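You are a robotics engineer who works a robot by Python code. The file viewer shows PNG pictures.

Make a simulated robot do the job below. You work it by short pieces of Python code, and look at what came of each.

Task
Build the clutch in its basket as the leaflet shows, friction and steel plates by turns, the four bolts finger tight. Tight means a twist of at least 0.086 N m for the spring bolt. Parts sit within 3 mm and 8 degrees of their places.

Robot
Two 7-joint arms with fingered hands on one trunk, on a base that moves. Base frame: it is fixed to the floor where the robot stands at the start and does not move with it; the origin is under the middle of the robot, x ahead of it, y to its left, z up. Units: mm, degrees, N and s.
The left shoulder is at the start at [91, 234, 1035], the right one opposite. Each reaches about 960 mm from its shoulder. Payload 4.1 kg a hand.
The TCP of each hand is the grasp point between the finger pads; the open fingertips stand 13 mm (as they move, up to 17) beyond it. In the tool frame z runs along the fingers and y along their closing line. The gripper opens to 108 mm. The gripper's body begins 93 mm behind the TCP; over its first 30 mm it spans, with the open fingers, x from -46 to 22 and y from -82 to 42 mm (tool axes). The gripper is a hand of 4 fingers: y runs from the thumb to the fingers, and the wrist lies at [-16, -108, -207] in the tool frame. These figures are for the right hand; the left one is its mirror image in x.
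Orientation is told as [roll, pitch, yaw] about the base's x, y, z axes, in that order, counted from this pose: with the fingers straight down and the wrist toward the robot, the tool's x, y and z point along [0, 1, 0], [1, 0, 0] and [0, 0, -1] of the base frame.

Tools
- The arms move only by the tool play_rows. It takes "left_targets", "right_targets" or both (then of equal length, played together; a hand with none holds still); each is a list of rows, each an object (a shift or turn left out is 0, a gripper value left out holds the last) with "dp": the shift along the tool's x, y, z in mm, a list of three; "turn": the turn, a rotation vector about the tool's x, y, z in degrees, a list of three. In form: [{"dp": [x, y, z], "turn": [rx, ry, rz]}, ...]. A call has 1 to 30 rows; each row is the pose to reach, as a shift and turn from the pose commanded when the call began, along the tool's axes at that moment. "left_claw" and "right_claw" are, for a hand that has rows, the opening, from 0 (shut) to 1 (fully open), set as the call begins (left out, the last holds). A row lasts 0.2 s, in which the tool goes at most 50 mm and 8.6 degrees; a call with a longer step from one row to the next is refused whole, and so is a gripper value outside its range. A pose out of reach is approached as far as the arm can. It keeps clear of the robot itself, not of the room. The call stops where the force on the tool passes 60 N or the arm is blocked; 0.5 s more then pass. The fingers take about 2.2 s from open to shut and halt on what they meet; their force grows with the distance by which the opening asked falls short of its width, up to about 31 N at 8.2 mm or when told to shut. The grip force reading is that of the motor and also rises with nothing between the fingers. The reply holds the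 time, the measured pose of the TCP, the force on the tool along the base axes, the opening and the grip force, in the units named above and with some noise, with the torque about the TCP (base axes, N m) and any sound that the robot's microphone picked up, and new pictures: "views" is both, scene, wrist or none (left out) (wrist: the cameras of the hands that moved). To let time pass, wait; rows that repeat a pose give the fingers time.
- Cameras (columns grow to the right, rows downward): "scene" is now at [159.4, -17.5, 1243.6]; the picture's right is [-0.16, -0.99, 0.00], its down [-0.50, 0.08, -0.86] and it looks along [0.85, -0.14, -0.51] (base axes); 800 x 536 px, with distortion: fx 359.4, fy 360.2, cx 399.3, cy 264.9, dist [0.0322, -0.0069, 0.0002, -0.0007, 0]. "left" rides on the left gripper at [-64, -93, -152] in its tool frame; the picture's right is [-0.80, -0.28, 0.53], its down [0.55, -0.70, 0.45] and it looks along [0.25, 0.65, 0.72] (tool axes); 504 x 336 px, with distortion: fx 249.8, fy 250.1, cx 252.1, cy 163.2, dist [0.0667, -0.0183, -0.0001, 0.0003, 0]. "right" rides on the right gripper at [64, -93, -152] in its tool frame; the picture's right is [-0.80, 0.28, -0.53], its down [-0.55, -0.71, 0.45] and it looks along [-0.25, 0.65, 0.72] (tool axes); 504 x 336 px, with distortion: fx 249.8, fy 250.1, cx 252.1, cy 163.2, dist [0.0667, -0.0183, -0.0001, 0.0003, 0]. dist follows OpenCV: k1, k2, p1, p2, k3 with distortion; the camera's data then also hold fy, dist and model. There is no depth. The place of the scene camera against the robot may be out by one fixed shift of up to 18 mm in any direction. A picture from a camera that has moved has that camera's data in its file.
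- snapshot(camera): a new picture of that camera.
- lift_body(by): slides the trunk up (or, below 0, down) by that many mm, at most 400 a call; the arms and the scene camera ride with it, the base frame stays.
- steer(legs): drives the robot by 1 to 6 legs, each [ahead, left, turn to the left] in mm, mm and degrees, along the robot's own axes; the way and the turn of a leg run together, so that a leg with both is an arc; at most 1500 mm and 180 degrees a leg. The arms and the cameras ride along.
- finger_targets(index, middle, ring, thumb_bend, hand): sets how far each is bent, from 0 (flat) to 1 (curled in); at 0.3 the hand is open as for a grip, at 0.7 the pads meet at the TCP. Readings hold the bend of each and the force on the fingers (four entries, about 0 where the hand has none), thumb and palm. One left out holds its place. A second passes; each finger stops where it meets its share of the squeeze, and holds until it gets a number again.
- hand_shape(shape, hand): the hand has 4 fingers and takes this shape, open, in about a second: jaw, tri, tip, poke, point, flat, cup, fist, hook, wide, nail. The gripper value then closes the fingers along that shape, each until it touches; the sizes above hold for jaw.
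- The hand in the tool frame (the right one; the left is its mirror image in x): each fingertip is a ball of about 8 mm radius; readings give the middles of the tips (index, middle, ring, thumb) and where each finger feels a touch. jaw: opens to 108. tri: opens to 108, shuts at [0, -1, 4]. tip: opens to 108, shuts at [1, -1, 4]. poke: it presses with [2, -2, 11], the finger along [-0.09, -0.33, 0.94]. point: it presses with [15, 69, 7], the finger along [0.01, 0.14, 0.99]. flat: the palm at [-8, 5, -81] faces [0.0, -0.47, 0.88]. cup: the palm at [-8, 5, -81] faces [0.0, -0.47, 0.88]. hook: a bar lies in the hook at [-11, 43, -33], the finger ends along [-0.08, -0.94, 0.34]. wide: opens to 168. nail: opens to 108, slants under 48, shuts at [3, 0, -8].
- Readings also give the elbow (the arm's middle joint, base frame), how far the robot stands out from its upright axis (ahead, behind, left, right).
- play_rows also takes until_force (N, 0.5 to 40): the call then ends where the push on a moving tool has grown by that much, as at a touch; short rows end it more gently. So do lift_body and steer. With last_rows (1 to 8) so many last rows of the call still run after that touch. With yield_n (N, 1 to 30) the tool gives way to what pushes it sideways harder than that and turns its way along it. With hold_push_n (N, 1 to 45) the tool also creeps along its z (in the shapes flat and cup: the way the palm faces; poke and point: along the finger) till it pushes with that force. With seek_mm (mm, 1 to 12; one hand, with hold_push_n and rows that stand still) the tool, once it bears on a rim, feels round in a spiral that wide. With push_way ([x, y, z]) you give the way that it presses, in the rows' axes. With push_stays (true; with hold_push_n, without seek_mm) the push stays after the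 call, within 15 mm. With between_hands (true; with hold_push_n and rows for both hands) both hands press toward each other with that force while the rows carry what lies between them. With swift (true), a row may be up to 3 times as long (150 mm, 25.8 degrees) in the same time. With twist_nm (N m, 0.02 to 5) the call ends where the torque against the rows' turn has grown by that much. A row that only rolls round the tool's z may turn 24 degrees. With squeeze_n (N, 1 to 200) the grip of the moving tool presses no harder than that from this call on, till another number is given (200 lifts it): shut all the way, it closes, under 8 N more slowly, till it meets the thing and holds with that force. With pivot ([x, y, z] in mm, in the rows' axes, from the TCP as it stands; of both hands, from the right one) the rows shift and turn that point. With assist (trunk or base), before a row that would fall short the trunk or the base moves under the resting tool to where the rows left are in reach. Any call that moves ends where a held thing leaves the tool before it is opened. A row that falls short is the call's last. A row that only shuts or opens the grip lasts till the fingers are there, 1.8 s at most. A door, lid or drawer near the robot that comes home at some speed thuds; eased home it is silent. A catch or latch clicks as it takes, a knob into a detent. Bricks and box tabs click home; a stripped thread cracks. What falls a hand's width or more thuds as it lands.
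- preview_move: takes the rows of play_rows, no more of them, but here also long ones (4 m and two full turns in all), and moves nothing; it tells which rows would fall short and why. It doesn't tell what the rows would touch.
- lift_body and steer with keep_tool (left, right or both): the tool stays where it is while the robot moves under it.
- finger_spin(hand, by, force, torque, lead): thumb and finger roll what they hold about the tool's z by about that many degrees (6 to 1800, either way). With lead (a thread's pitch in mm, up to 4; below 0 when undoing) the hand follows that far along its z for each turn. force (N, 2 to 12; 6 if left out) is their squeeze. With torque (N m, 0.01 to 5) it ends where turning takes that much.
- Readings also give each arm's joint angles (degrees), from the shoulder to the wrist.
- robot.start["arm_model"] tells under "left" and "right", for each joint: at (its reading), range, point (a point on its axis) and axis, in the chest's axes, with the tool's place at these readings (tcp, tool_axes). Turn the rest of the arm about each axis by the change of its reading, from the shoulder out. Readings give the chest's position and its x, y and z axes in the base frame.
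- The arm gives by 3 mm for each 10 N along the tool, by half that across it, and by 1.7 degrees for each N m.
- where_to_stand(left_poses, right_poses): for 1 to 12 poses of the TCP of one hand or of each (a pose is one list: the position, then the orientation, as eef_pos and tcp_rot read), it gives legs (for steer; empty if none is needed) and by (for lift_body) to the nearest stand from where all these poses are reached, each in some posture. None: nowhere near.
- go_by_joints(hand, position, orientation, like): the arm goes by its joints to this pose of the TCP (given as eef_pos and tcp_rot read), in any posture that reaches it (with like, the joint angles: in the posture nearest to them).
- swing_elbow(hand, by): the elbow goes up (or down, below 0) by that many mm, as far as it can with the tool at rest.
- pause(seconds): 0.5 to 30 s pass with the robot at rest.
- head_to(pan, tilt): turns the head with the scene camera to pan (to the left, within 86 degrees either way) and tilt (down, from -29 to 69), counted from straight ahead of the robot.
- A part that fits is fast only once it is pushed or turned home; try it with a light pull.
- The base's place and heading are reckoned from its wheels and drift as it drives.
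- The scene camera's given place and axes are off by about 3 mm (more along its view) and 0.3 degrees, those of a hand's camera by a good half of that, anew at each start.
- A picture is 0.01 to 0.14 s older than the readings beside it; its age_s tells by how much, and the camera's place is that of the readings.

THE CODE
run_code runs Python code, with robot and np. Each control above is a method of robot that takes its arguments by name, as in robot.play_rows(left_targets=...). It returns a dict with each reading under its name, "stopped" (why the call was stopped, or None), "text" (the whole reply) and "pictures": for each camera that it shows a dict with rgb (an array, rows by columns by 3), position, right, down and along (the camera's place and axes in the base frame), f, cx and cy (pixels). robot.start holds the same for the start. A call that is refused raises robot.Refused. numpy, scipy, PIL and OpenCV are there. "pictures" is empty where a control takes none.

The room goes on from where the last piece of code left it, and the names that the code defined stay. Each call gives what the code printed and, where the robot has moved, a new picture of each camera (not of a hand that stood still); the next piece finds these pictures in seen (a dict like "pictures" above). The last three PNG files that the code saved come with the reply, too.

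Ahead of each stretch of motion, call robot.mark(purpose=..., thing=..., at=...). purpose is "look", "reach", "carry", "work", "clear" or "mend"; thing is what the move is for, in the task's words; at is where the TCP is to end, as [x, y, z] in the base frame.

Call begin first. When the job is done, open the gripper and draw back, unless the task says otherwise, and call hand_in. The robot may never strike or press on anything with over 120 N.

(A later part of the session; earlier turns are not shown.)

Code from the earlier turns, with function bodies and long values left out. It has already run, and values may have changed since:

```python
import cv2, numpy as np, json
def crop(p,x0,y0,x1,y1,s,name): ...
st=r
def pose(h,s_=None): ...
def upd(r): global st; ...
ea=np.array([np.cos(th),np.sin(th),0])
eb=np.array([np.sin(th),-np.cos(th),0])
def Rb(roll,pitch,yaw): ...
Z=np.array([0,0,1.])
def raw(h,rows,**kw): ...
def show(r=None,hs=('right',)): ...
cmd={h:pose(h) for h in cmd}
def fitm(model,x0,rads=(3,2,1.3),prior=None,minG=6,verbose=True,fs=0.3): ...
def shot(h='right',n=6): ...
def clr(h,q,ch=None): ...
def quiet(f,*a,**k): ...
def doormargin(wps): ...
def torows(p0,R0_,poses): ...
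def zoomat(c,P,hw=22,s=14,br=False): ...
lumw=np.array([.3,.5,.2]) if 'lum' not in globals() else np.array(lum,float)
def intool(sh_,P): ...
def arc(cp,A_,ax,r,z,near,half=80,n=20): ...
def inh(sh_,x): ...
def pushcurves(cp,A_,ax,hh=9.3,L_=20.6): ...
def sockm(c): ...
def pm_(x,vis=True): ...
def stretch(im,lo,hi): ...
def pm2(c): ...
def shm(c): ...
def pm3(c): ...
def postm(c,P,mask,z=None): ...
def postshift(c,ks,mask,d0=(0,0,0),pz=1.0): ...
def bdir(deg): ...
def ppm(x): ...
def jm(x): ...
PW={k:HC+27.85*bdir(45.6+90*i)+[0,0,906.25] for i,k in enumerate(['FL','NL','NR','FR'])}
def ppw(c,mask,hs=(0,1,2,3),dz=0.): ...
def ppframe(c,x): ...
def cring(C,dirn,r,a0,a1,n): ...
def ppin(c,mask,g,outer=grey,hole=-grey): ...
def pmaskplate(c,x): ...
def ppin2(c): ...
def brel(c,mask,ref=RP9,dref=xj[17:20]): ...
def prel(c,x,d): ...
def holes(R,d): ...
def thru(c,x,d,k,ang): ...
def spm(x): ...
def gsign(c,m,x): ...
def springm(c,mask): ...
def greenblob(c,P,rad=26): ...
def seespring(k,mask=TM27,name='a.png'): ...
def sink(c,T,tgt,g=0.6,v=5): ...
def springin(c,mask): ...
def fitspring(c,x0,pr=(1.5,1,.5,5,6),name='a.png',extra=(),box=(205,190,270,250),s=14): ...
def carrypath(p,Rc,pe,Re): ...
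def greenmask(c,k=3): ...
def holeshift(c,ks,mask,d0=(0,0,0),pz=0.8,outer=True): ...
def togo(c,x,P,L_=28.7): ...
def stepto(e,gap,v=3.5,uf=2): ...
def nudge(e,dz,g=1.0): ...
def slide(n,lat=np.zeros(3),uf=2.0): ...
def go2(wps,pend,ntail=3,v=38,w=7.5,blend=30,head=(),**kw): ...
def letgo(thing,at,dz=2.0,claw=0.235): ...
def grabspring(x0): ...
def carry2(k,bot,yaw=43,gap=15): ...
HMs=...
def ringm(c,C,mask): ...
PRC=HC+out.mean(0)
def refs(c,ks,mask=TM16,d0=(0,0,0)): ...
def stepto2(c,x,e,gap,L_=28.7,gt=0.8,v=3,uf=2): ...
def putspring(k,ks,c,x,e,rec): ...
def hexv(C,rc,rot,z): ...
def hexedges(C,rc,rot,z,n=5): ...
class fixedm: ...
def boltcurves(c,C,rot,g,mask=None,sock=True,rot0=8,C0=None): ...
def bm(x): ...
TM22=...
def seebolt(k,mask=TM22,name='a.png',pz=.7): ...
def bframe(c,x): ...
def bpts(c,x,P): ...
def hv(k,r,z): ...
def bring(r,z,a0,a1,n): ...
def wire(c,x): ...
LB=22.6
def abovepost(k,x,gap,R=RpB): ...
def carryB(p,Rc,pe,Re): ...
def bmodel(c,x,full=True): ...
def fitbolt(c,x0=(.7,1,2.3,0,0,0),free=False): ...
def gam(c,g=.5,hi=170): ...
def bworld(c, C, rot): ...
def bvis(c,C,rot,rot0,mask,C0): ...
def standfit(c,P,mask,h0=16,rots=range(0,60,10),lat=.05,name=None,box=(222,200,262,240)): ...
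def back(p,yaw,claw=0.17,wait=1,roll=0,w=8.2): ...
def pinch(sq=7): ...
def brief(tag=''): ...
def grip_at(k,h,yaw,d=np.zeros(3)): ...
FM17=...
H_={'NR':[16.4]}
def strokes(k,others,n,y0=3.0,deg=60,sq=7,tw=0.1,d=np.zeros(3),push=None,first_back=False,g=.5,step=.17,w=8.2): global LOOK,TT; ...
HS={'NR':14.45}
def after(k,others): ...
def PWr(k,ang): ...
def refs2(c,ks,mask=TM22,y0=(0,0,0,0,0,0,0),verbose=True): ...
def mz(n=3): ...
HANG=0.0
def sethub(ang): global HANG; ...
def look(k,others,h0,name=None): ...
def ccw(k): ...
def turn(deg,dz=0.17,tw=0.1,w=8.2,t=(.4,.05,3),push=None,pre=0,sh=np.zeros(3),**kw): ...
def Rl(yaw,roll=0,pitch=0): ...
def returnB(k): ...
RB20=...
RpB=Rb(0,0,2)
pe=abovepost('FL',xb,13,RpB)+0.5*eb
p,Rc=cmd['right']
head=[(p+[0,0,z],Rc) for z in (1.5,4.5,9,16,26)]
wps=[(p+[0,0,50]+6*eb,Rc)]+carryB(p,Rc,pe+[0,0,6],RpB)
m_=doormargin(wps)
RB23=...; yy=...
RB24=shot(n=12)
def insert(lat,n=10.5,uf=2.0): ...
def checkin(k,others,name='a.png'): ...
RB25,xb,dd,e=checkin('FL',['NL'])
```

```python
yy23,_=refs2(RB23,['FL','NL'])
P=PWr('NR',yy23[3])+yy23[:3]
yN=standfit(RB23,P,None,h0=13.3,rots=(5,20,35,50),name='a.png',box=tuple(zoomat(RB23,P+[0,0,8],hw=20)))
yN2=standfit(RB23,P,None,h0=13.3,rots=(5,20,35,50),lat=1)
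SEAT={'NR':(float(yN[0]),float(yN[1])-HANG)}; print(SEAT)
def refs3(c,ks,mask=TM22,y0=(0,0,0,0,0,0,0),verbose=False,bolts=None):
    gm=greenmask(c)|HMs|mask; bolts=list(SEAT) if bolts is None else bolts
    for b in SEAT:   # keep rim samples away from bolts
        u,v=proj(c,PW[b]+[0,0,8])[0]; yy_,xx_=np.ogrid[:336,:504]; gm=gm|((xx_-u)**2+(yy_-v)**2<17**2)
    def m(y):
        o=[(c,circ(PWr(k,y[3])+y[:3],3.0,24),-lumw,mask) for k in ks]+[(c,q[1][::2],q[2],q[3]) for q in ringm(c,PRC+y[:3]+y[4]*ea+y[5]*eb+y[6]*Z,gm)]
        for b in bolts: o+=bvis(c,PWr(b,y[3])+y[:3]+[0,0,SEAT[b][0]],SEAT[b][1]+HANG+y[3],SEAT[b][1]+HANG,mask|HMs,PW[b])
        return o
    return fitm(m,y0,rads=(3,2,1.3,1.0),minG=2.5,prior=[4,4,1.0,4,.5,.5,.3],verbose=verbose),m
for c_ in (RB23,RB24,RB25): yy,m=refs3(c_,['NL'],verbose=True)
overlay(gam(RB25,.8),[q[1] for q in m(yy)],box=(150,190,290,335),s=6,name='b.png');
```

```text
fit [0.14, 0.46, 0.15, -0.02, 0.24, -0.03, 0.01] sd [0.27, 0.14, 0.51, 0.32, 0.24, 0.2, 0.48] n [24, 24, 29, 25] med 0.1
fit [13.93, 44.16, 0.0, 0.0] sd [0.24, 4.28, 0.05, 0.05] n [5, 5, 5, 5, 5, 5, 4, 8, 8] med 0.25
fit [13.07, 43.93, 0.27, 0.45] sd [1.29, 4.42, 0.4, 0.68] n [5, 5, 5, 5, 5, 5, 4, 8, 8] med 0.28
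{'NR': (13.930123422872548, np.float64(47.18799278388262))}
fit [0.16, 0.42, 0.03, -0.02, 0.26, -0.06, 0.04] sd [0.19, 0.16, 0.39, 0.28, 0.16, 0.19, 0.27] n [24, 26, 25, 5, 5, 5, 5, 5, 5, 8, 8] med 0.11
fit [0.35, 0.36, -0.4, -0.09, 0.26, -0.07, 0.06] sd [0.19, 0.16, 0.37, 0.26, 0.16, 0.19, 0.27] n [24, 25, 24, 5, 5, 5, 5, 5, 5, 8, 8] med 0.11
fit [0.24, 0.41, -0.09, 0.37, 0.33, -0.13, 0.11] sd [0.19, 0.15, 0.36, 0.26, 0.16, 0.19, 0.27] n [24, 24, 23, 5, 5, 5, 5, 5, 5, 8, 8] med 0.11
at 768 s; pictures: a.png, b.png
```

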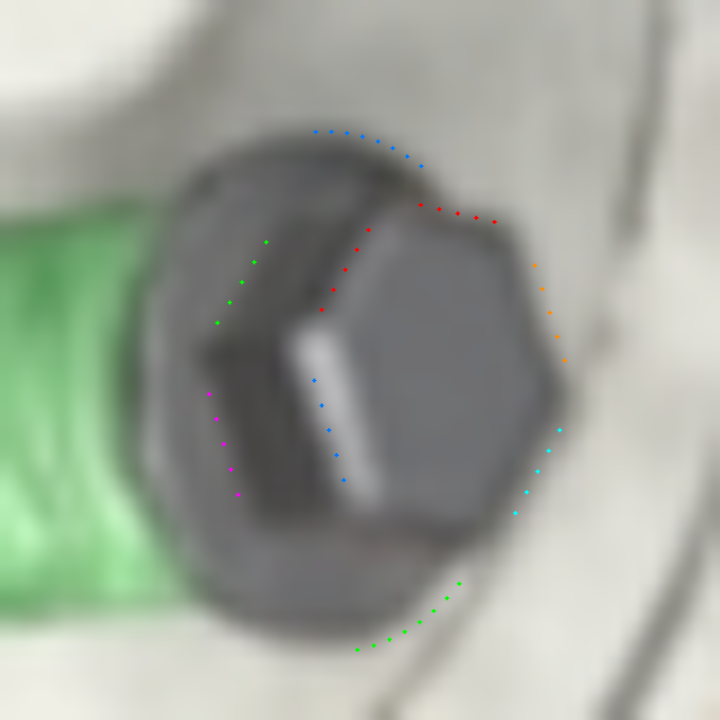

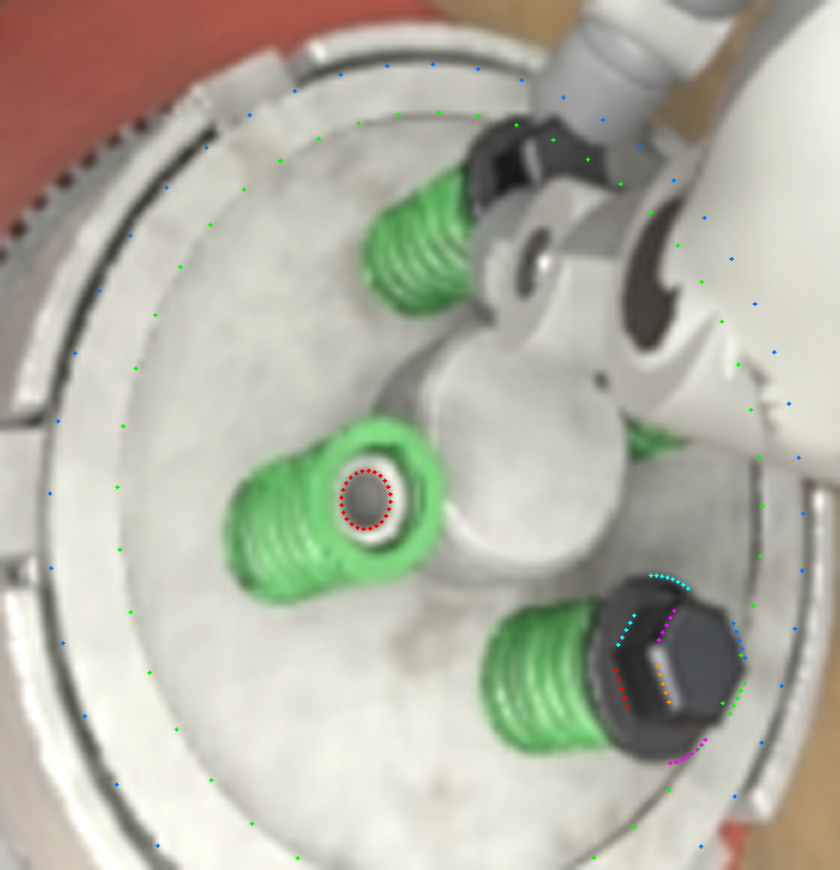

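```python
def standfit(c,P,mask,h0=16,rots=(5,20,35,50),lat=.05,name=None,box=(222,200,262,240)):
    res=[]
    for r0 in rots:
        m=lambda y:bvis(c,P+y[2]*ea+y[3]*eb+[0,0,y[0]],y[1],r0,mask,P)
        y=fitm(m,[h0,r0,0,0],rads=(2.2,1.5,1.0),minG=3,prior=[4,15,lat,lat],verbose=False)
        E=[edges(c,q[1],tang(q[1]),.6,3,q[2],q[3]) for q in m(y)]
        res.append((sum(int(e[2].sum()) for e in E)/max(1,sum(len(e[2]) for e in E))+.01*sum(int(e[2].sum()) for e in E),r0,y))
    n,r0,y=max(res,key=lambda t:t[0])
    for it in range(2):
        r0=y[1]; m=lambda y:bvis(c,P+y[2]*ea+y[3]*eb+[0,0,y[0]],y[1],r0,mask,P)
        y=fitm(m,[y[0],y[1],0,0],rads=(1.5,1.0),minG=3,prior=[4,30,lat,lat],verbose=it==1)
    if name: overlay(gam(c,.6),[q[1] for q in m(y)],box=box,s=18,name=name)
    return y
standfit(RB23,P,None,h0=13.3); standfit(RB20,PW['NR']+refs2(RB20,['FL','NL','FR'],verbose=False)[0][:3],FM17,h0=13.3)
TP=np.array([.6,0,3.5]); DEEP=2.0
def gpose(k,h,yaw,roll,d=np.zeros(3)):
    R=Rl(yaw,roll); return PW[k]+d+[0,0,h-DEEP]-R@TP,R
def swingto(p,R,claw=0.17,wait=1,w=8.3):
    rows=[cmd['right']]*wait+list(sample([cmd['right'],(p,R)],30,w,True,0,1))
    r=upd(robot.play_rows(right_targets=torows(*cmd['right'],rows),right_claw=claw)); cmd['right']=(p,R)
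    if r['stopped']: print('STOP',r['stopped']); cmd['right']=pose('right')
def look3(k,holes,h0,name=None,bolts=None,n=6):
    c=shot(n=n); yy,_=refs3(c,holes,bolts=bolts); sethub(yy[3]); d=yy[:3]
    y,tx=quiet(standfit,c,PW[k]+d,FM17,h0=h0,name=name)
    G=PW[k]+d+[0,0,.5*(y[0]+h0)-DEEP]; err=G-(c['tp']+c['tR']@TP)
    print('   dd',np.round(d,1),'hub',round(HANG,1),'h',round(y[0],2),'rot',round(y[1]%60),'err a,b,z',np.round([err@ea,err@eb,err[2]],1)); return c,d,y,err
sethub(yy[3])
robot.mark(purpose='work',thing='spring bolt',at=[float(v) for v in gpose('FL',13.4,3,24)[0]])
cmd['right']=(RB25['tp'].copy(),RB25['tR'].copy())
swingto(*gpose('FL',16.3,3,24,yy[:3]*[1,1,0]),w=6); brief('lean')
c,d,y,ERR=look3('FL',['NL'],16.3,'a.png'); crop(gam(c,.8),150,170,310,335,6,name='b.png');
```

```text
fit [13.87, 45.17, -0.0, 0.0] sd [0.25, 5.18, 0.05, 0.05] n [5, 5, 5, 5, 5, 5, 8, 8] med 0.21
fit [13.17, -14.4, 0.01, 0.0] sd [0.23, 5.35, 0.05, 0.05] n [5, 5, 2, 0, 5, 5, 5, 0, 8] med 0.1
lean t 770.3 [627.9 385.9 923.4] yaw 3.0 F [0.4, -0.5, -1.5] None M [0.0, -0.02, -0.01] w 17.5 ff 0.0 0.1 touch []  []
   dd [ 1.1 -0.9 -0.2] hub -2.3 h 18.08 rot 29 err a,b,z [-0.3  0.   1.3]
at 770 s; pictures: scene, right, a.png, b.png
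```

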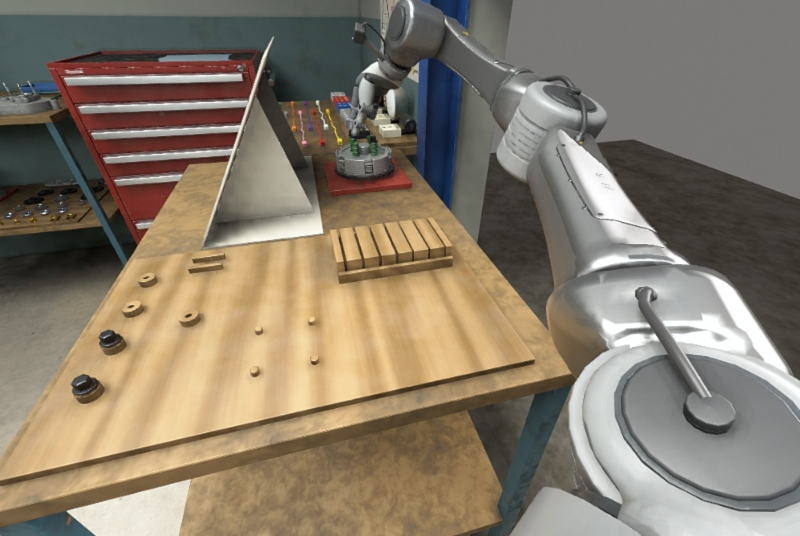

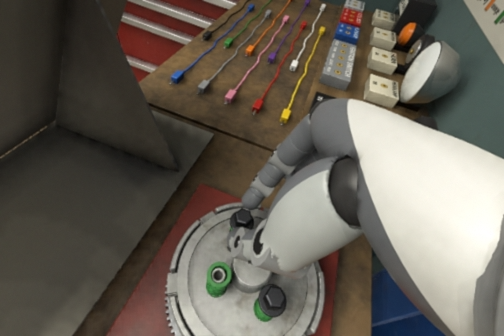

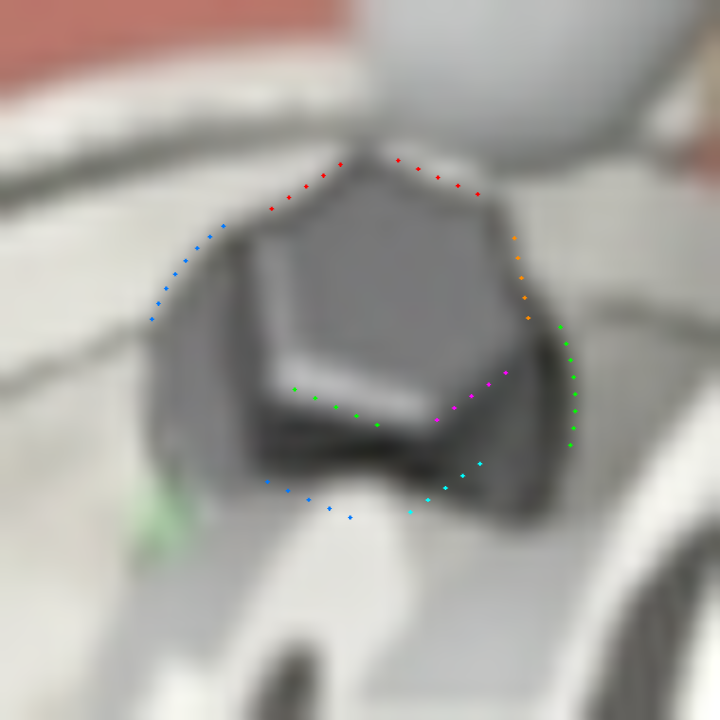

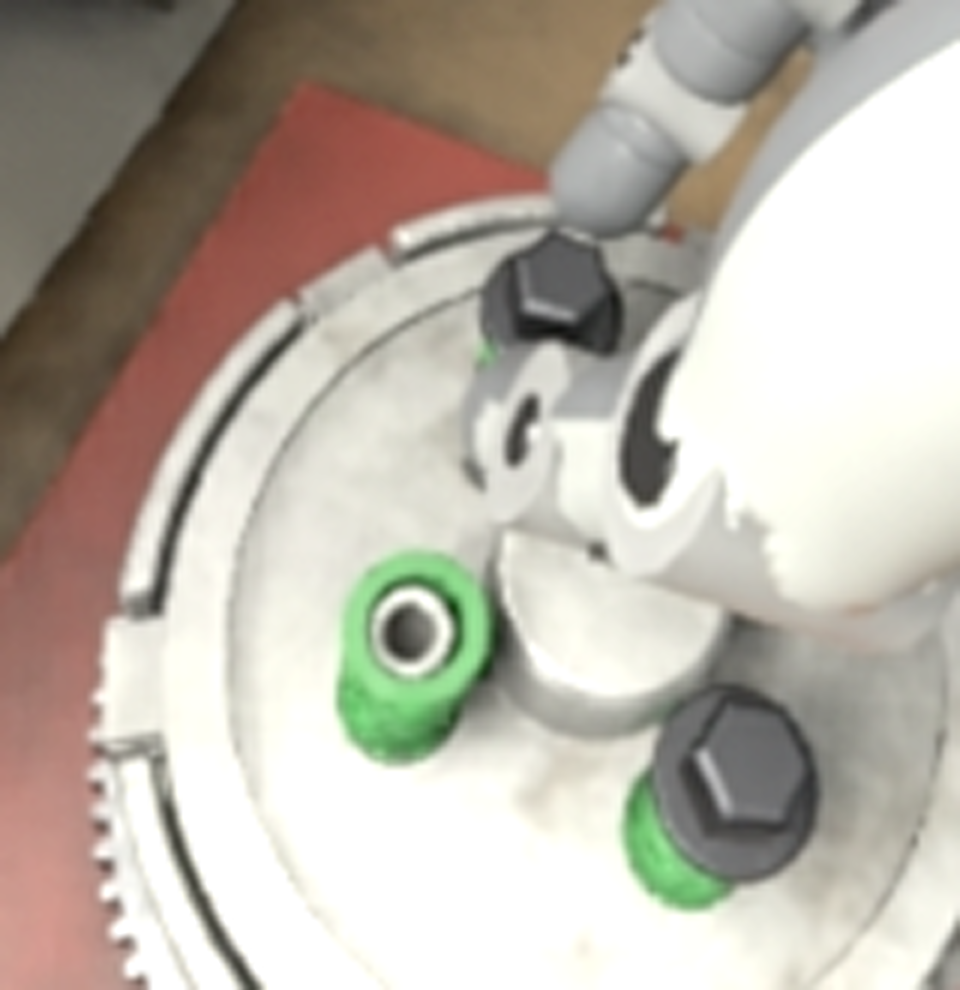

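```python
def turn(deg,dz=0.17,tw=0.1,w=8.2,t=TP,push=None,pre=0,sh=np.zeros(3),off=np.zeros(3),**kw):
    p0,R0=cmd['right']; C=p0+R0@np.array(t)+off
    n=int(np.ceil(deg/w))+1; u=np.ones(n); u[0]=.5; u[-1]=.5; s=np.r_[np.zeros(pre),np.cumsum(u)/u.sum()]
    def at(f):
        Q=Rot.from_rotvec(-Z*np.radians(deg*f)).as_matrix(); return (C+Q@(p0-C)-Z*dz*f*(push is None)+sh*min(1,2.5*f),Q@R0)
    rows=[at(f) for f in s]
    if push is not None: kw['hold_push_n']=push; kw['push_way']=[float(v) for v in R0.T@(-Z)]
    if tw: kw['twist_nm']=tw
    r=upd(robot.play_rows(right_targets=torows(p0,R0,rows),**kw))
    pm,Rm=pose('right')
    cmd['right']=(pm,Rm) if r['stopped'] else rows[-1]
    if push is not None and not r['stopped']: cmd['right']=(np.r_[cmd['right'][0][:2],pm[2]-0.2*push],cmd['right'][1])
    return r
pinch(7); brief('pinch')
ff=st['right_finger forces']
if min(ff[0],ff[4])>3 and not st['stopped']:
    turn(60,tw=0.1,push=3,pre=1); brief('turn'); show()
    c=shot(n=8); crop(gam(c,.6),200,180,290,270,10,name='a.png'); print(clr('right',np.array(st['right_joint angles']))[0])
```

```text
pinch t 771.6 [628.2 386.  923.2] yaw 3.1 F [0.6, 1.8, 0.6] [0.71, 0.34, 0.22] M [0.0, 0.0, -0.05] w 9.4 ff 7.4 5.7 touch [[0.5, 5.5, 5.2], [0.6, -6.3, 2.9]]  []
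turn t 774.1 [626.3 382.9 922.2] yaw -56.9 F [0.2, 1.5, 2.4] None M [-0.01, 0.0, 0.02] w 10.3 ff 6.8 6.8 touch [[0.8, 5.4, 4.3], [1.0, -7.2, 3.3]]  []
t 774.1 stopped None base [296.1, -261.2, 52.0] chest z 922.9
  right [1204.4, 36.9, 922.2] [23.8, -0.3, -32.9] ab [626.3 382.9 922.2] F [0.2, 1.5, 2.4] Fm None M [-0.01, 0.0, 0.02] w 10.3 7.2 ff [6.8, 0.1, 0.0, 0.0, 6.8, 0.1]
    tips [[1.0, 9.9, 4.5], [-9.3, -3.3, -63.7], [-27.4, -4.2, -70.6], [-0.5, -13.4, 3.2]] touch [[0.8, 5.4, 4.3], None, None, [1.0, -7.2, 3.3]] q [93.9, 67.6, -73.9, 52.8, -120.0, 83.8, -84.0] el [ 221.7  552.1 1053.6]
  ["right joints allow a turn about the tool's z of: [30.0, -70.0]"]
{'leaf': 29, 'rack': 137, 'door': 121, 'post': 116, 'bench': 95}
at 774 s; pictures: scene, right, a.png
```

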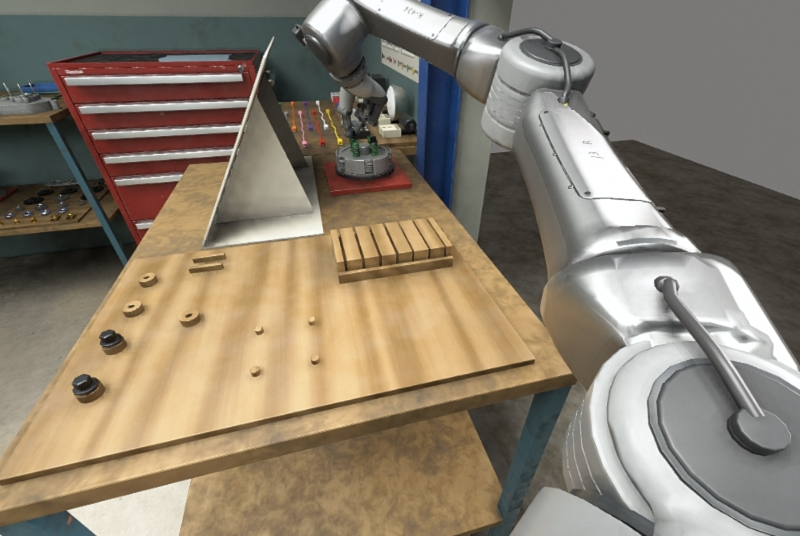

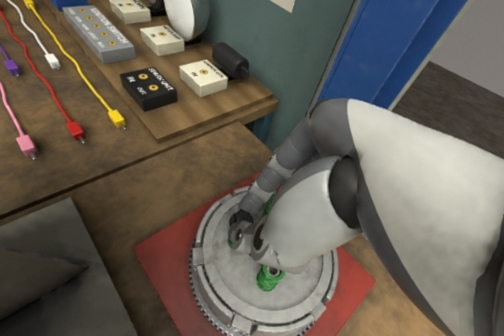

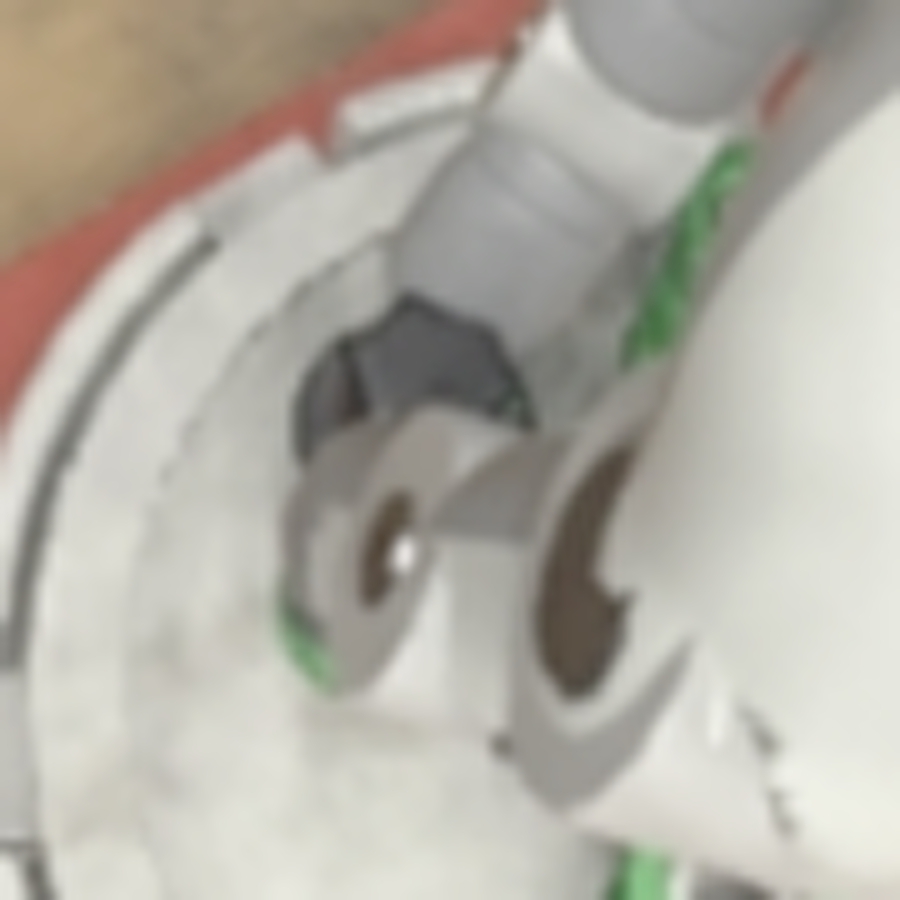

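```python
def cycle(k,holes,n,y0=3.0,roll=24,deg=60,sq=7,tw=0.1,push=None,first_back=False,g=.5,step=.135,bolts=None,hoff=0.0):
    global ERR,LOOK,DD
    for i in range(n):
        if not(first_back and i==0):
            fix=np.zeros(3)
            if ERR[2]<-1.1 or ERR[2]>2.2 or np.hypot(*ERR[:2])>1.7:
                fix=.75*ERR; p,Rc=cmd['right']; dp=[float(v) for v in Rc.T@fix]
                raw('right',[{'dp':dp}]*2); cmd['right']=(cmd['right'][0]-g*fix,cmd['right'][1])
                LOOK=c,d_,y,ERR=look3(k,holes,HS[k],bolts=bolts,n=4)
                if ERR[2]<-1.4 or np.hypot(*ERR[:2])>2.2: return 'off centre'
            if push:
                pinch(sq); ff=st['right_finger forces']
                if min(ff[0],ff[4])<2 or st['stopped']: brief('poor pinch'); return 'pinch'
                turn(deg,tw=tw,push=push,pre=1,off=.5*ERR*[1,1,0])
            else:
                turn(deg,dz=.4,tw=tw,pre=1,off=.5*ERR*[1,1,0],right_claw=0.0,squeeze_n=sq)
            NS[k]+=1; brief('turn %d'%NS[k])
            if st['stopped']: return 'stopped'
        if push:
            c=shot(n=4); cmd['right']=(np.r_[cmd['right'][0][:2],c['tp'][2]-0.2*push],cmd['right'][1])
        cmd['right']=(cmd['right'][0]-g*ERR*[1,1,0 if push else 1],cmd['right'][1])
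        HS[k]-=step
        swingto(*gpose(k,HS[k]-(.4 if push else 0),y0,roll,DD))
        if st['stopped']: brief('back'); return 'stopped back'
        LOOK=c,d_,y,ERR=look3(k,holes,HS[k],bolts=bolts); H_[k].append(round(float(y[0]),2)); HS[k]+=.3*(y[0]-hoff-HS[k])
    return 'ok'
NS={'FL':1}; HS['FL']=16.3; H_['FL']=[]; DD=d*[1,1,0]; ERR=np.zeros(3)
print(cycle('FL',['NL'],4,push=3,first_back=True),H_['FL'])
if not st['stopped']: look3('FL',['NL'],HS['FL'],'a.png')
```

```text
dd [ 0.6  0.3 -0.2] hub -1.8 h 18.02 rot 34 err a,b,z [-0.9 -1.4  1.7]
turn 2 t 780.8 [625.1 385.7 922.5] yaw -56.5 F [0.0, 0.0, 1.2] None M [-0.04, -0.02, 0.0] w 5.6 ff 7.5 7.6 touch [[0.1, 5.9, 4.6], [1.1, -7.2, 4.3]]  []
   dd [ 0.1 -0.2 -0.3] hub -2.5 h 18.17 rot 44 err a,b,z [-0.  -1.1  1. ]
turn 3 t 788.0 [625.9 383.6 921.2] yaw -56.9 F [0.3, 0.9, 2.2] None M [-0.02, -0.05, -0.03] w 8.4 ff 7.7 6.3 touch [[0.9, 6.0, 4.8], [1.9, -6.2, 2.9]]  []
   dd [ 0.2 -0.5 -0.6] hub -2.1 h 17.82 rot 44 err a,b,z [-0.4 -0.3  1.2]
turn 4 t 795.3 [625.1 384.2 922. ] yaw -56.8 F [-1.5, 0.3, 2.1] None M [0.01, -0.03, 0.02] w 6.9 ff 7.1 7.5 touch [[0.4, 6.2, 5.0], [1.5, -7.7, 3.6]]  []
   dd [ 0.7  0.1 -1.1] hub -1.8 h 17.52 rot 43 err a,b,z [-0.  -0.1  1.9]
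ok [18.02, 18.17, 17.82, 17.52]
   dd [ 0.7  0.1 -1.1] hub -1.8 h 17.48 rot 44 err a,b,z [-0.  -0.1  2. ]
at 799 s; pictures: scene, right, a.png
```

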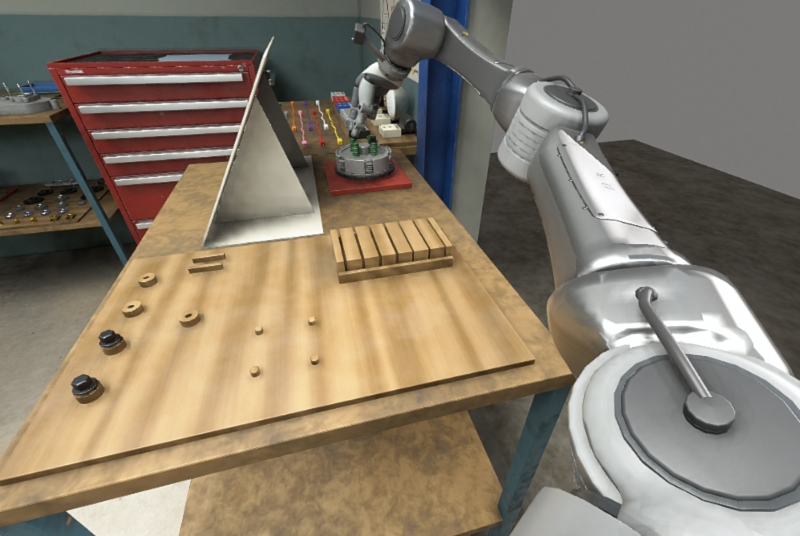

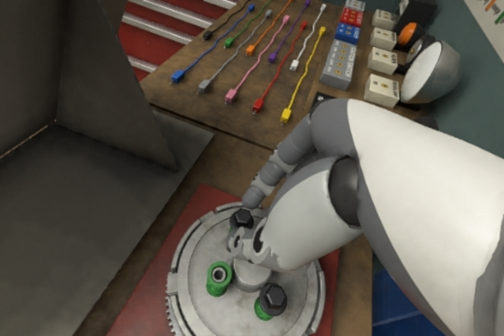

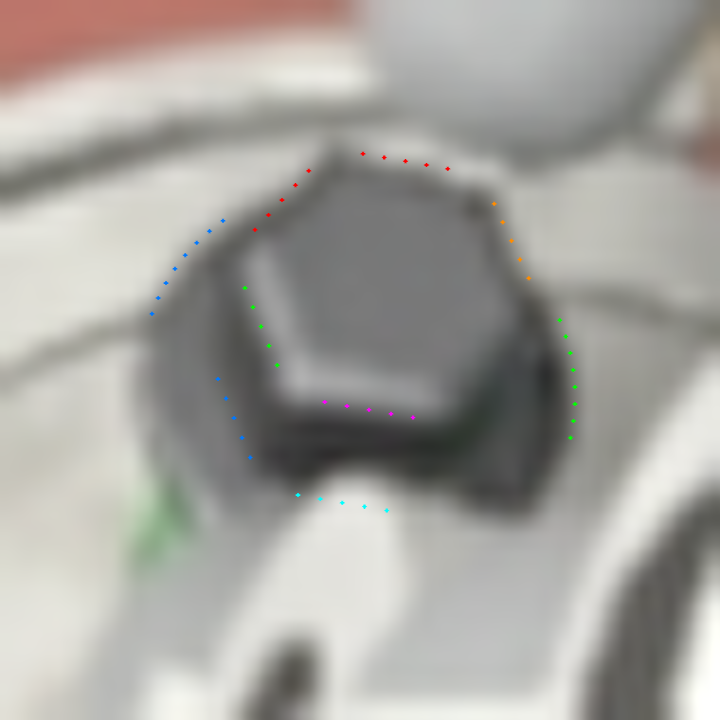

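```python
HOFF={'FL':1.4}
def look3(k,holes,h0,name=None,bolts=None,n=6):
    c=shot(n=n); yy,_=refs3(c,holes,bolts=bolts); sethub(yy[3]); d=yy[:3]
    y,tx=quiet(standfit,c,PW[k]+d,FM17,h0=h0+HOFF[k],name=name)
    G=PW[k]+d+[0,0,h0+np.clip(.3*(y[0]-HOFF[k]-h0),-.4,.4)-DEEP]; err=G-(c['tp']+c['tR']@TP)
    print('   dd',np.round(d,1),'hub',round(HANG,1),'h',round(y[0],2),'rot',round(y[1]%60),'err a,b,z',np.round([err@ea,err@eb,err[2]],1)); return c,d,y,err
HS['FL']=16.1; c,d,y,ERR=look3('FL',['NL'],HS['FL'])
r_=cycle('FL',['NL'],2,push=3,hoff=1.4); print(r_,H_['FL'])
if r_=='ok':
    r_=cycle('FL',['NL'],4,sq=8,tw=0.075,hoff=1.4,g=.4); print(r_,H_['FL'])
if not st['stopped']: look3('FL',['NL'],HS['FL'],'a.png')
```

```text
dd [ 0.7  0.1 -1.1] hub -1.8 h 17.49 rot 44 err a,b,z [-0.  -0.1  0.7]
turn 5 t 802.3 [625.5 383.6 922.4] yaw -56.7 F [-0.3, -0.3, 2.6] None M [0.01, 0.0, 0.04] w 6.8 ff 7.7 8.7 touch [[-0.1, 5.8, 5.6], [0.7, -5.7, 4.3]]  []
   dd [ 0.5 -0.2 -0.3] hub -2.6 h 17.36 rot 42 err a,b,z [0.8 0.4 2. ]
turn 6 t 809.6 [625.9 384.8 921.4] yaw -56.7 F [-0.6, -0.1, 2.9] None M [-0.02, 0.0, 0.04] w 7.4 ff 7.8 7.6 touch [[0.0, 7.3, 5.8], [1.0, -5.8, 4.0]]  []
   dd [1.3 0.1 0.3] hub -2.2 h 17.59 rot 44 err a,b,z [-0.9 -1.1  2.3]
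ok [18.02, 18.17, 17.82, 17.52, 17.36, 17.59]
   dd [0.5 0.5 0. ] hub -2.2 h 17.35 rot 46 err a,b,z [0.2 0.6 0.6]
turn 7 t 817.2 [627.  384.3 922.4] yaw -56.8 F [0.6, 0.5, 0.5] None M [0.0, -0.03, 0.01] w 8.4 ff 7.7 7.0 touch [[-0.1, 5.4, 3.6], [0.9, -6.7, 3.1]]  []
   dd [ 1.1 -0.2  0.2] hub -2.3 h 17.11 rot 44 err a,b,z [ 0.5 -0.6 -0.2]
turn 8 t 824.3 [624.7 385.  923.8] yaw -56.6 F [1.7, -1.4, 0.8] None M [0.02, 0.01, -0.01] w 4.4 ff 8.6 7.4 touch [[-0.1, 5.1, 4.7], [0.4, -6.7, 4.0]]  []
   dd [ 0.7  0.3 -0. ] hub -1.3 h 16.87 rot 46 err a,b,z [-0.4 -0.7 -0.1]
turn 9 t 831.0 [625.1 383.9 922.6] yaw -56.9 F [-0.2, 0.7, 0.4] None M [-0.01, 0.02, 0.02] w 6.3 ff 7.3 6.6 touch [[1.4, 6.4, 3.4], [0.3, -6.5, 3.9]]  []
   dd [ 2.3 -0.  -0.5] hub -1.7 h 16.82 rot 45 err a,b,z [0.7 0.9 0.5]
turn 10 t 837.6 [627.7 382.7 922.5] yaw -57.0 F [-0.3, 0.8, -0.3] None M [0.0, -0.02, 0.05] w 10.2 ff 6.7 6.9 touch [[-0.4, 7.9, 3.5], [1.1, -5.3, 3.4]]  []
   dd [ 1.4 -0.4 -0.5] hub -2.5 h 16.71 rot 43 err a,b,z [ 0.6  1.1 -0.8]
ok [18.02, 18.17, 17.82, 17.52, 17.36, 17.59, 17.11, 16.87, 16.82, 16.71]
   dd [ 1.4 -0.4 -0.5] hub -2.5 h 16.7 rot 43 err a,b,z [ 0.6  1.1 -0.8]
at 841 s; pictures: scene, a.png
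```

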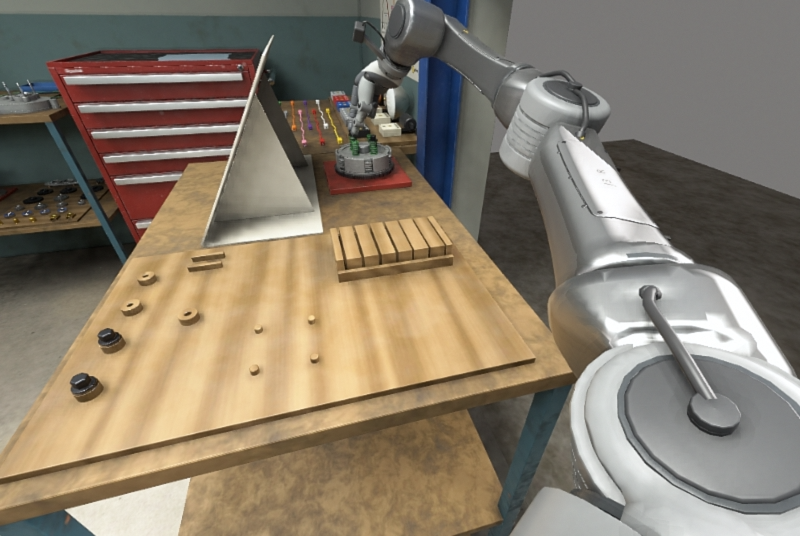

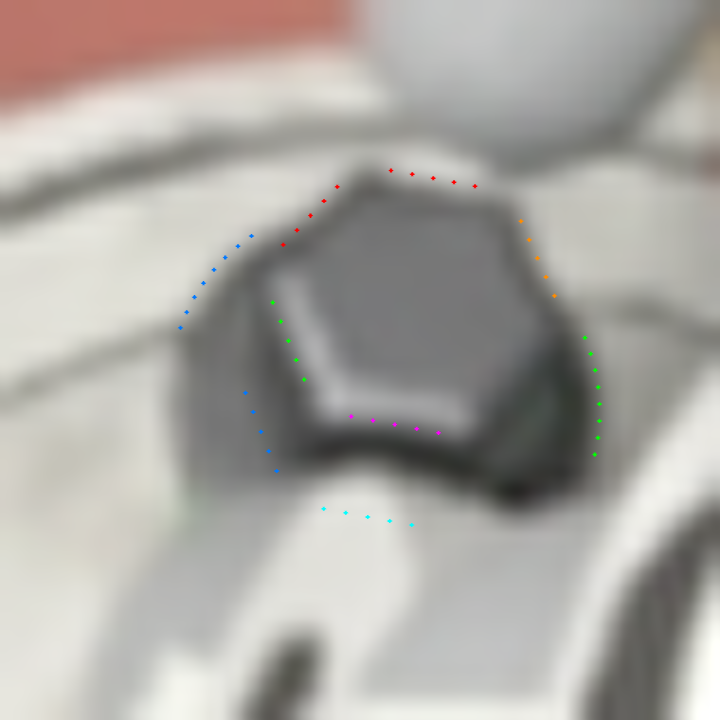

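```python
r_=cycle('FL',['NL'],7,sq=9,tw=0.075,hoff=1.4,g=.4,step=.15); print(r_,H_['FL'])
if not st['stopped']: look3('FL',['NL'],HS['FL'],'a.png')
else: show(); crop(gam(shot(),.6),200,180,290,270,10,name='a.png')
```

```text
turn 11 t 845.3 [626.9 383.2 922.7] yaw -56.9 F [-0.9, 0.8, 1.1] None M [0.02, 0.01, 0.01] w 10.5 ff 6.6 8.7 touch [[0.5, 7.4, 3.3], [0.8, -6.0, 3.7]]  []
   dd [ 1.7 -0.9 -0.4] hub -2.6 h 16.38 rot 44 err a,b,z [ 0.3  0.8 -0. ]
turn 12 t 852.1 [627.  383.7 922.5] yaw -56.7 F [-0.7, 1.4, 0.9] None M [-0.03, 0.01, 0.06] w 6.0 ff 8.0 8.7 touch [[-0.8, 5.5, 4.4], [1.3, -6.7, 4.1]]  []
   dd [ 1.8  0.3 -0.5] hub -2.6 h 16.31 rot 40 err a,b,z [-0.1 -0.7 -0.4]
turn 13 t 859.4 [625.7 383.3 921.8] yaw -56.6 F [0.9, -1.8, 2.4] None M [0.0, -0.04, 0.03] w 6.4 ff 9.5 8.4 touch [[-0.1, 6.4, 3.5], [0.7, -5.4, 3.0]]  []
   dd [0.6 0.1 0.1] hub -2.3 h 16.19 rot 43 err a,b,z [-0.4 -0.9  0.3]
turn 14 t 867.1 [626.9 384.4 921.5] yaw -56.8 F [-1.1, -2.0, -0.5] None M [0.0, -0.02, 0.0] w 8.4 ff 8.3 8.0 touch [[0.2, 5.5, 4.2], [1.0, -5.8, 3.9]]  []
   dd [ 1.4 -0.4  0. ] hub -2.7 h 15.91 rot 43 err a,b,z [ 1.3 -0.1  1. ]
turn 15 t 873.5 [625.6 384.9 920.8] yaw -56.7 F [-1.0, -0.8, -0.1] None M [-0.02, 0.02, 0.02] w 6.2 ff 8.0 8.8 touch [[0.5, 6.5, 4.0], [0.4, -6.5, 3.7]]  []
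   dd [ 1.4  0.  -0.5] hub -2.7 h 15.91 rot 44 err a,b,z [-1.1  0.4 -0.1]
turn 16 t 880.6 [627.2 384.3 921.9] yaw -56.9 F [-0.5, 0.3, 1.1] None M [0.0, -0.01, 0.02] w 4.2 ff 8.2 9.4 touch [[0.4, 5.2, 3.7], [1.4, -6.4, 3.2]]  []
   dd [ 0.9  0.3 -0.4] hub -2.6 h 15.77 rot 43 err a,b,z [-0.5  0.1  0.3]
turn 17 t 888.3 [626.1 383.9 921.1] yaw -56.6 F [-1.4, -0.8, 0.4] None M [0.02, -0.01, 0.04] w 9.5 ff 6.8 8.3 touch [[0.5, 6.6, 3.4], [0.6, -6.0, 4.0]]  []
   dd [ 1.3  0.4 -0.5] hub -2.9 h 15.41 rot 44 err a,b,z [-0.2  0.4 -0.3]
ok [18.02, 18.17, 17.82, 17.52, 17.36, 17.59, 17.11, 16.87, 16.82, 16.71, 16.38, 16.31, 16.19, 15.91, 15.91, 15.77, 15.41]
   dd [ 1.3  0.5 -0.5] hub -2.9 h 15.43 rot 43 err a,b,z [-0.2  0.4 -0.4]
at 891 s; pictures: scene, a.png
```

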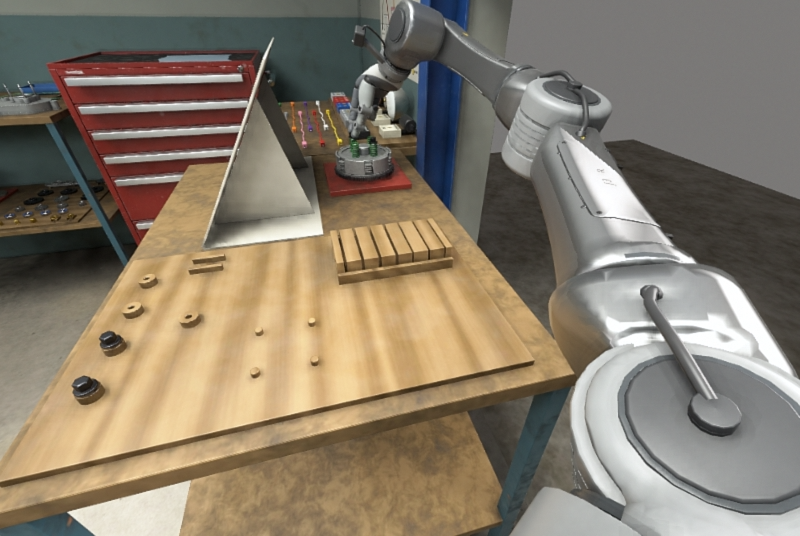

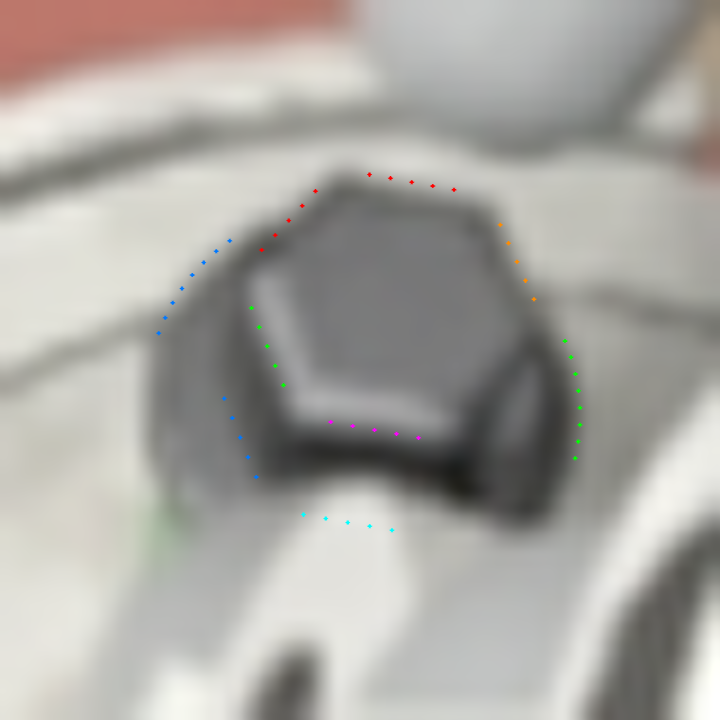

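```python
def toseat(k,holes,n,hoff,roll=24,y0=3.0,bolts=None,sq=12,tw=0.08):
    for i in range(n):
        r_=cycle(k,holes,1,sq=sq,tw=tw,hoff=hoff,g=.4,step=.16,roll=roll,y0=y0,bolts=bolts)
        if r_!='ok': return r_
        lag=(LOOK[2][1]-30-y0+30)%60-30
        if not -5<lag<19: return 'lag %.0f'%lag
    return 'ok'
r_=toseat('FL',['NL'],8,1.4); print(r_,H_['FL'][-8:])
if not st['stopped']: look3('FL',['NL'],HS['FL'],'a.png')
else: show(); crop(gam(shot(),.6),200,180,290,270,10,name='a.png')
```

```text
turn 18 t 895.5 [626.9 384.7 921.2] yaw -56.8 F [-0.7, 0.8, 2.0] None M [0.0, 0.01, -0.03] w 9.9 ff 10.8 11.8 touch [[1.2, 6.3, 2.8], [0.3, -6.2, 3.3]]  []
   dd [ 1.   0.4 -0.8] hub -2.9 h 15.48 rot 40 err a,b,z [-0.3  0.1 -0.7]
turn 19 t 902.1 [625.7 383.7 922.4] yaw -56.7 F [-0.5, 0.1, 0.6] None M [-0.01, -0.01, 0.0] w 10.3 ff 9.1 9.9 touch [[0.5, 6.3, 3.3], [1.6, -6.3, 3.6]]  []
   dd [ 1.   0.  -0.5] hub -2.8 h 14.96 rot 44 err a,b,z [ 0.1 -0.6 -0.4]
turn 20 t 908.3 [626.7 386.  920.3] yaw -57.0 F [-2.6, -0.2, -0.2] None M [-0.03, 0.02, 0.03] w 8.9 ff 9.4 11.6 touch [[1.0, 5.3, 3.6], [0.7, -6.8, 2.7]]  []
   dd [1.  0.4 0. ] hub -3.0 h 15.16 rot 47 err a,b,z [-0.1  0.2  0.5]
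turn 21 t 915.2 [625.7 384.2 920.5] yaw -57.0 F [-1.3, -0.6, -0.7] None M [0.0, 0.01, 0.0] w 6.3 ff 10.5 11.1 touch [[-0.2, 5.1, 4.4], [1.5, -7.4, 3.4]]  []
   dd [ 1.8 -0.2  0.4] hub -2.7 h 15.01 rot 42 err a,b,z [-0.4 -1.4 -0.9]
turn 22 t 921.8 [625.2 384.7 921.9] yaw -56.6 F [0.5, 0.3, 0.4] None M [0.04, -0.01, 0.03] w 10.0 ff 10.3 9.9 touch [[0.2, 4.7, 4.4], [1.2, -7.5, 3.5]]  []
   dd [ 1.7  0.  -0.1] hub -1.8 h 14.64 rot 42 err a,b,z [-0.4 -1.7 -0.3]
   dd [ 0.4 -0.2 -0.6] hub -2.1 h 14.72 rot 43 err a,b,z [0.1 0.7 0.9]
turn 23 t 929.3 [625.8 383.4 918.6] yaw -56.5 F [-1.2, -2.0, 0.3] None M [-0.01, 0.02, 0.01] w 7.7 ff 10.8 10.8 touch [[0.0, 4.8, 4.3], [0.4, -6.8, 3.0]]  []
   dd [ 0.4  0.5 -0.2] hub -1.2 h 14.56 rot 44 err a,b,z [-0.9  0.   0.9]
turn 24 t 935.9 [625.7 383.8 918.8] yaw -56.9 F [0.0, -1.5, 0.4] None M [-0.01, -0.01, 0.0] w 6.3 ff 11.7 10.6 touch [[0.5, 5.6, 3.4], [1.3, -6.3, 2.5]]  []
   dd [ 0.8  0.2 -0.2] hub -0.7 h 14.52 rot 43 err a,b,z [ 0.9  1.  -0.2]
turn 25 t 943.0 [625.  383.4 919.4] yaw -56.6 F [1.4, -0.4, 0.0] None M [-0.02, 0.0, 0.02] w 8.4 ff 11.5 10.7 touch [[0.3, 5.2, 3.8], [1.0, -7.0, 2.6]]  []
   dd [ 0.8  0.1 -0.9] hub -0.4 h 14.23 rot 45 err a,b,z [ 0.1 -0.9 -1.2]
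ok [15.48, 14.96, 15.16, 15.01, 14.64, 14.56, 14.52, 14.23]
   dd [ 0.8  0.  -0.9] hub -0.4 h 14.2 rot 45 err a,b,z [ 0.1 -0.9 -1.2]
at 946 s; pictures: scene, a.png
```

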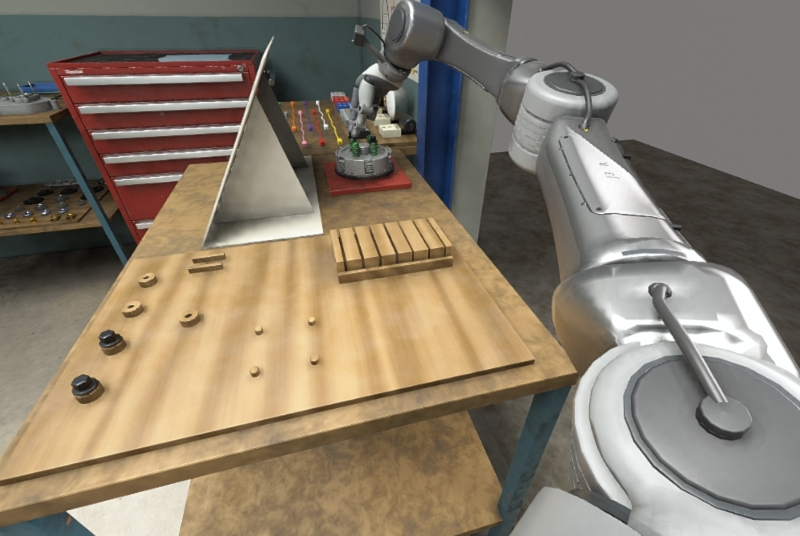

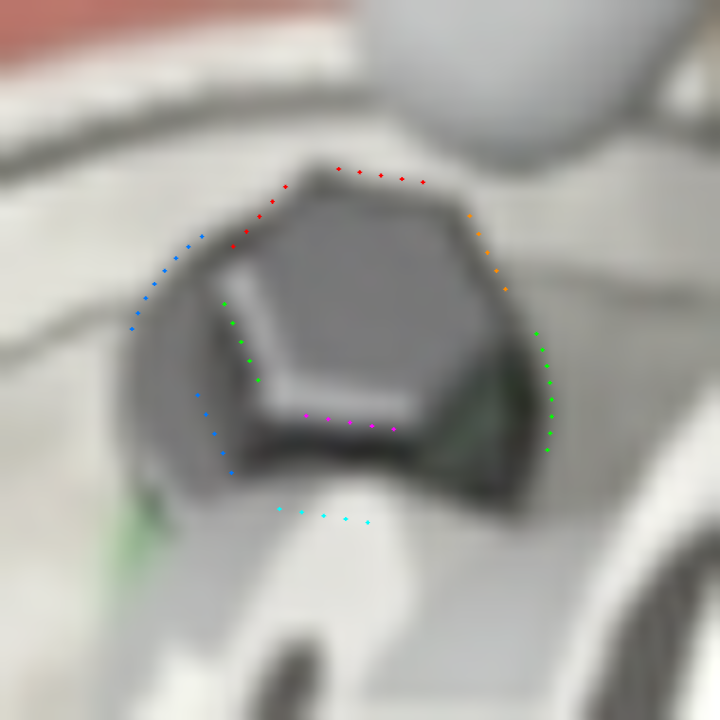

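```python
HOFF['FL']=1.0
r_=toseat('FL',['NL'],6,1.0); print(r_,H_['FL'][-8:])
if not st['stopped']: look3('FL',['NL'],HS['FL'],'a.png')
else: show(); crop(gam(shot(),.6),200,180,290,270,10,name='a.png')
```

```text
dd [ 0.2 -0.1 -1.1] hub -0.6 h 14.1 rot 44 err a,b,z [-0.8  0.6  0.7]
turn 26 t 950.0 [628.2 385.5 918.7] yaw -56.9 F [1.3, 1.8, 0.7] None M [0.01, -0.04, 0.02] w 5.9 ff 11.9 11.9 touch [[1.3, 5.4, 4.4], [1.2, -6.8, 4.3]]  []
   dd [ 0.9  0.5 -0.4] hub -2.6 h 14.05 rot 45 err a,b,z [ 1.2  0.4 -0.2]
turn 27 t 956.8 [624.9 382.9 920.1] yaw -56.6 F [0.2, 0.8, 0.4] None M [0.02, -0.03, 0.01] w 9.7 ff 10.1 10.6 touch [[1.7, 7.1, 4.1], [0.4, -5.0, 3.3]]  []
   dd [ 1.4  0.1 -0.4] hub -2.8 h 14.0 rot 42 err a,b,z [ 0.5  0.4 -0.4]
turn 28 t 963.5 [627.1 383.6 919. ] yaw -56.6 F [-1.3, 0.3, -0.3] None M [0.0, 0.04, 0.02] w 7.0 ff 10.7 12.6 touch [[0.3, 5.9, 4.2], [1.1, -6.2, 3.7]]  []
   dd [0.9 0.2 0.1] hub -3.1 h 13.82 rot 41 err a,b,z [-0.1 -0.1 -0.2]
turn 29 t 970.7 [626.  384.  919.7] yaw -56.8 F [-1.6, -0.9, 0.8] None M [0.0, -0.02, -0.01] w 6.0 ff 11.2 12.6 touch [[1.6, 5.7, 4.0], [0.7, -6.1, 4.0]]  []
   dd [ 1.3  0.3 -0.4] hub -2.9 h 13.37 rot 42 err a,b,z [-0.8 -0.4  0.5]
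turn 30 t 977.3 [627.  385.5 919. ] yaw -56.5 F [-2.1, -1.1, -0.8] None M [0.0, 0.05, 0.05] w 8.1 ff 9.9 12.1 touch [[1.2, 6.0, 4.2], [2.8, -5.5, 3.8]]  []
   dd [1.3 0.6 0.1] hub -3.1 h 13.12 rot 51 err a,b,z [-0.9 -0.4  0.9]
turn 31 t 984.2 [624.4 385.7 923.1] yaw -56.7 F [-4.5, -6.9, 4.6] None M [0.0, 0.07, 0.03] w 5.1 ff 4.0 8.4 touch [[1.8, 1.0, 6.0], [2.0, -4.4, 6.6]]  []
   dd [ 1.   0.3 -0.3] hub -2.2 h 13.58 rot 43 err a,b,z [ 0.4 -0.1  0.6]
ok [14.52, 14.23, 14.05, 14.0, 13.82, 13.37, 13.12, 13.58]
   dd [ 1.   0.3 -0.3] hub -2.1 h 13.59 rot 44 err a,b,z [ 0.4 -0.2  0.6]
at 989 s; pictures: scene, a.png
```

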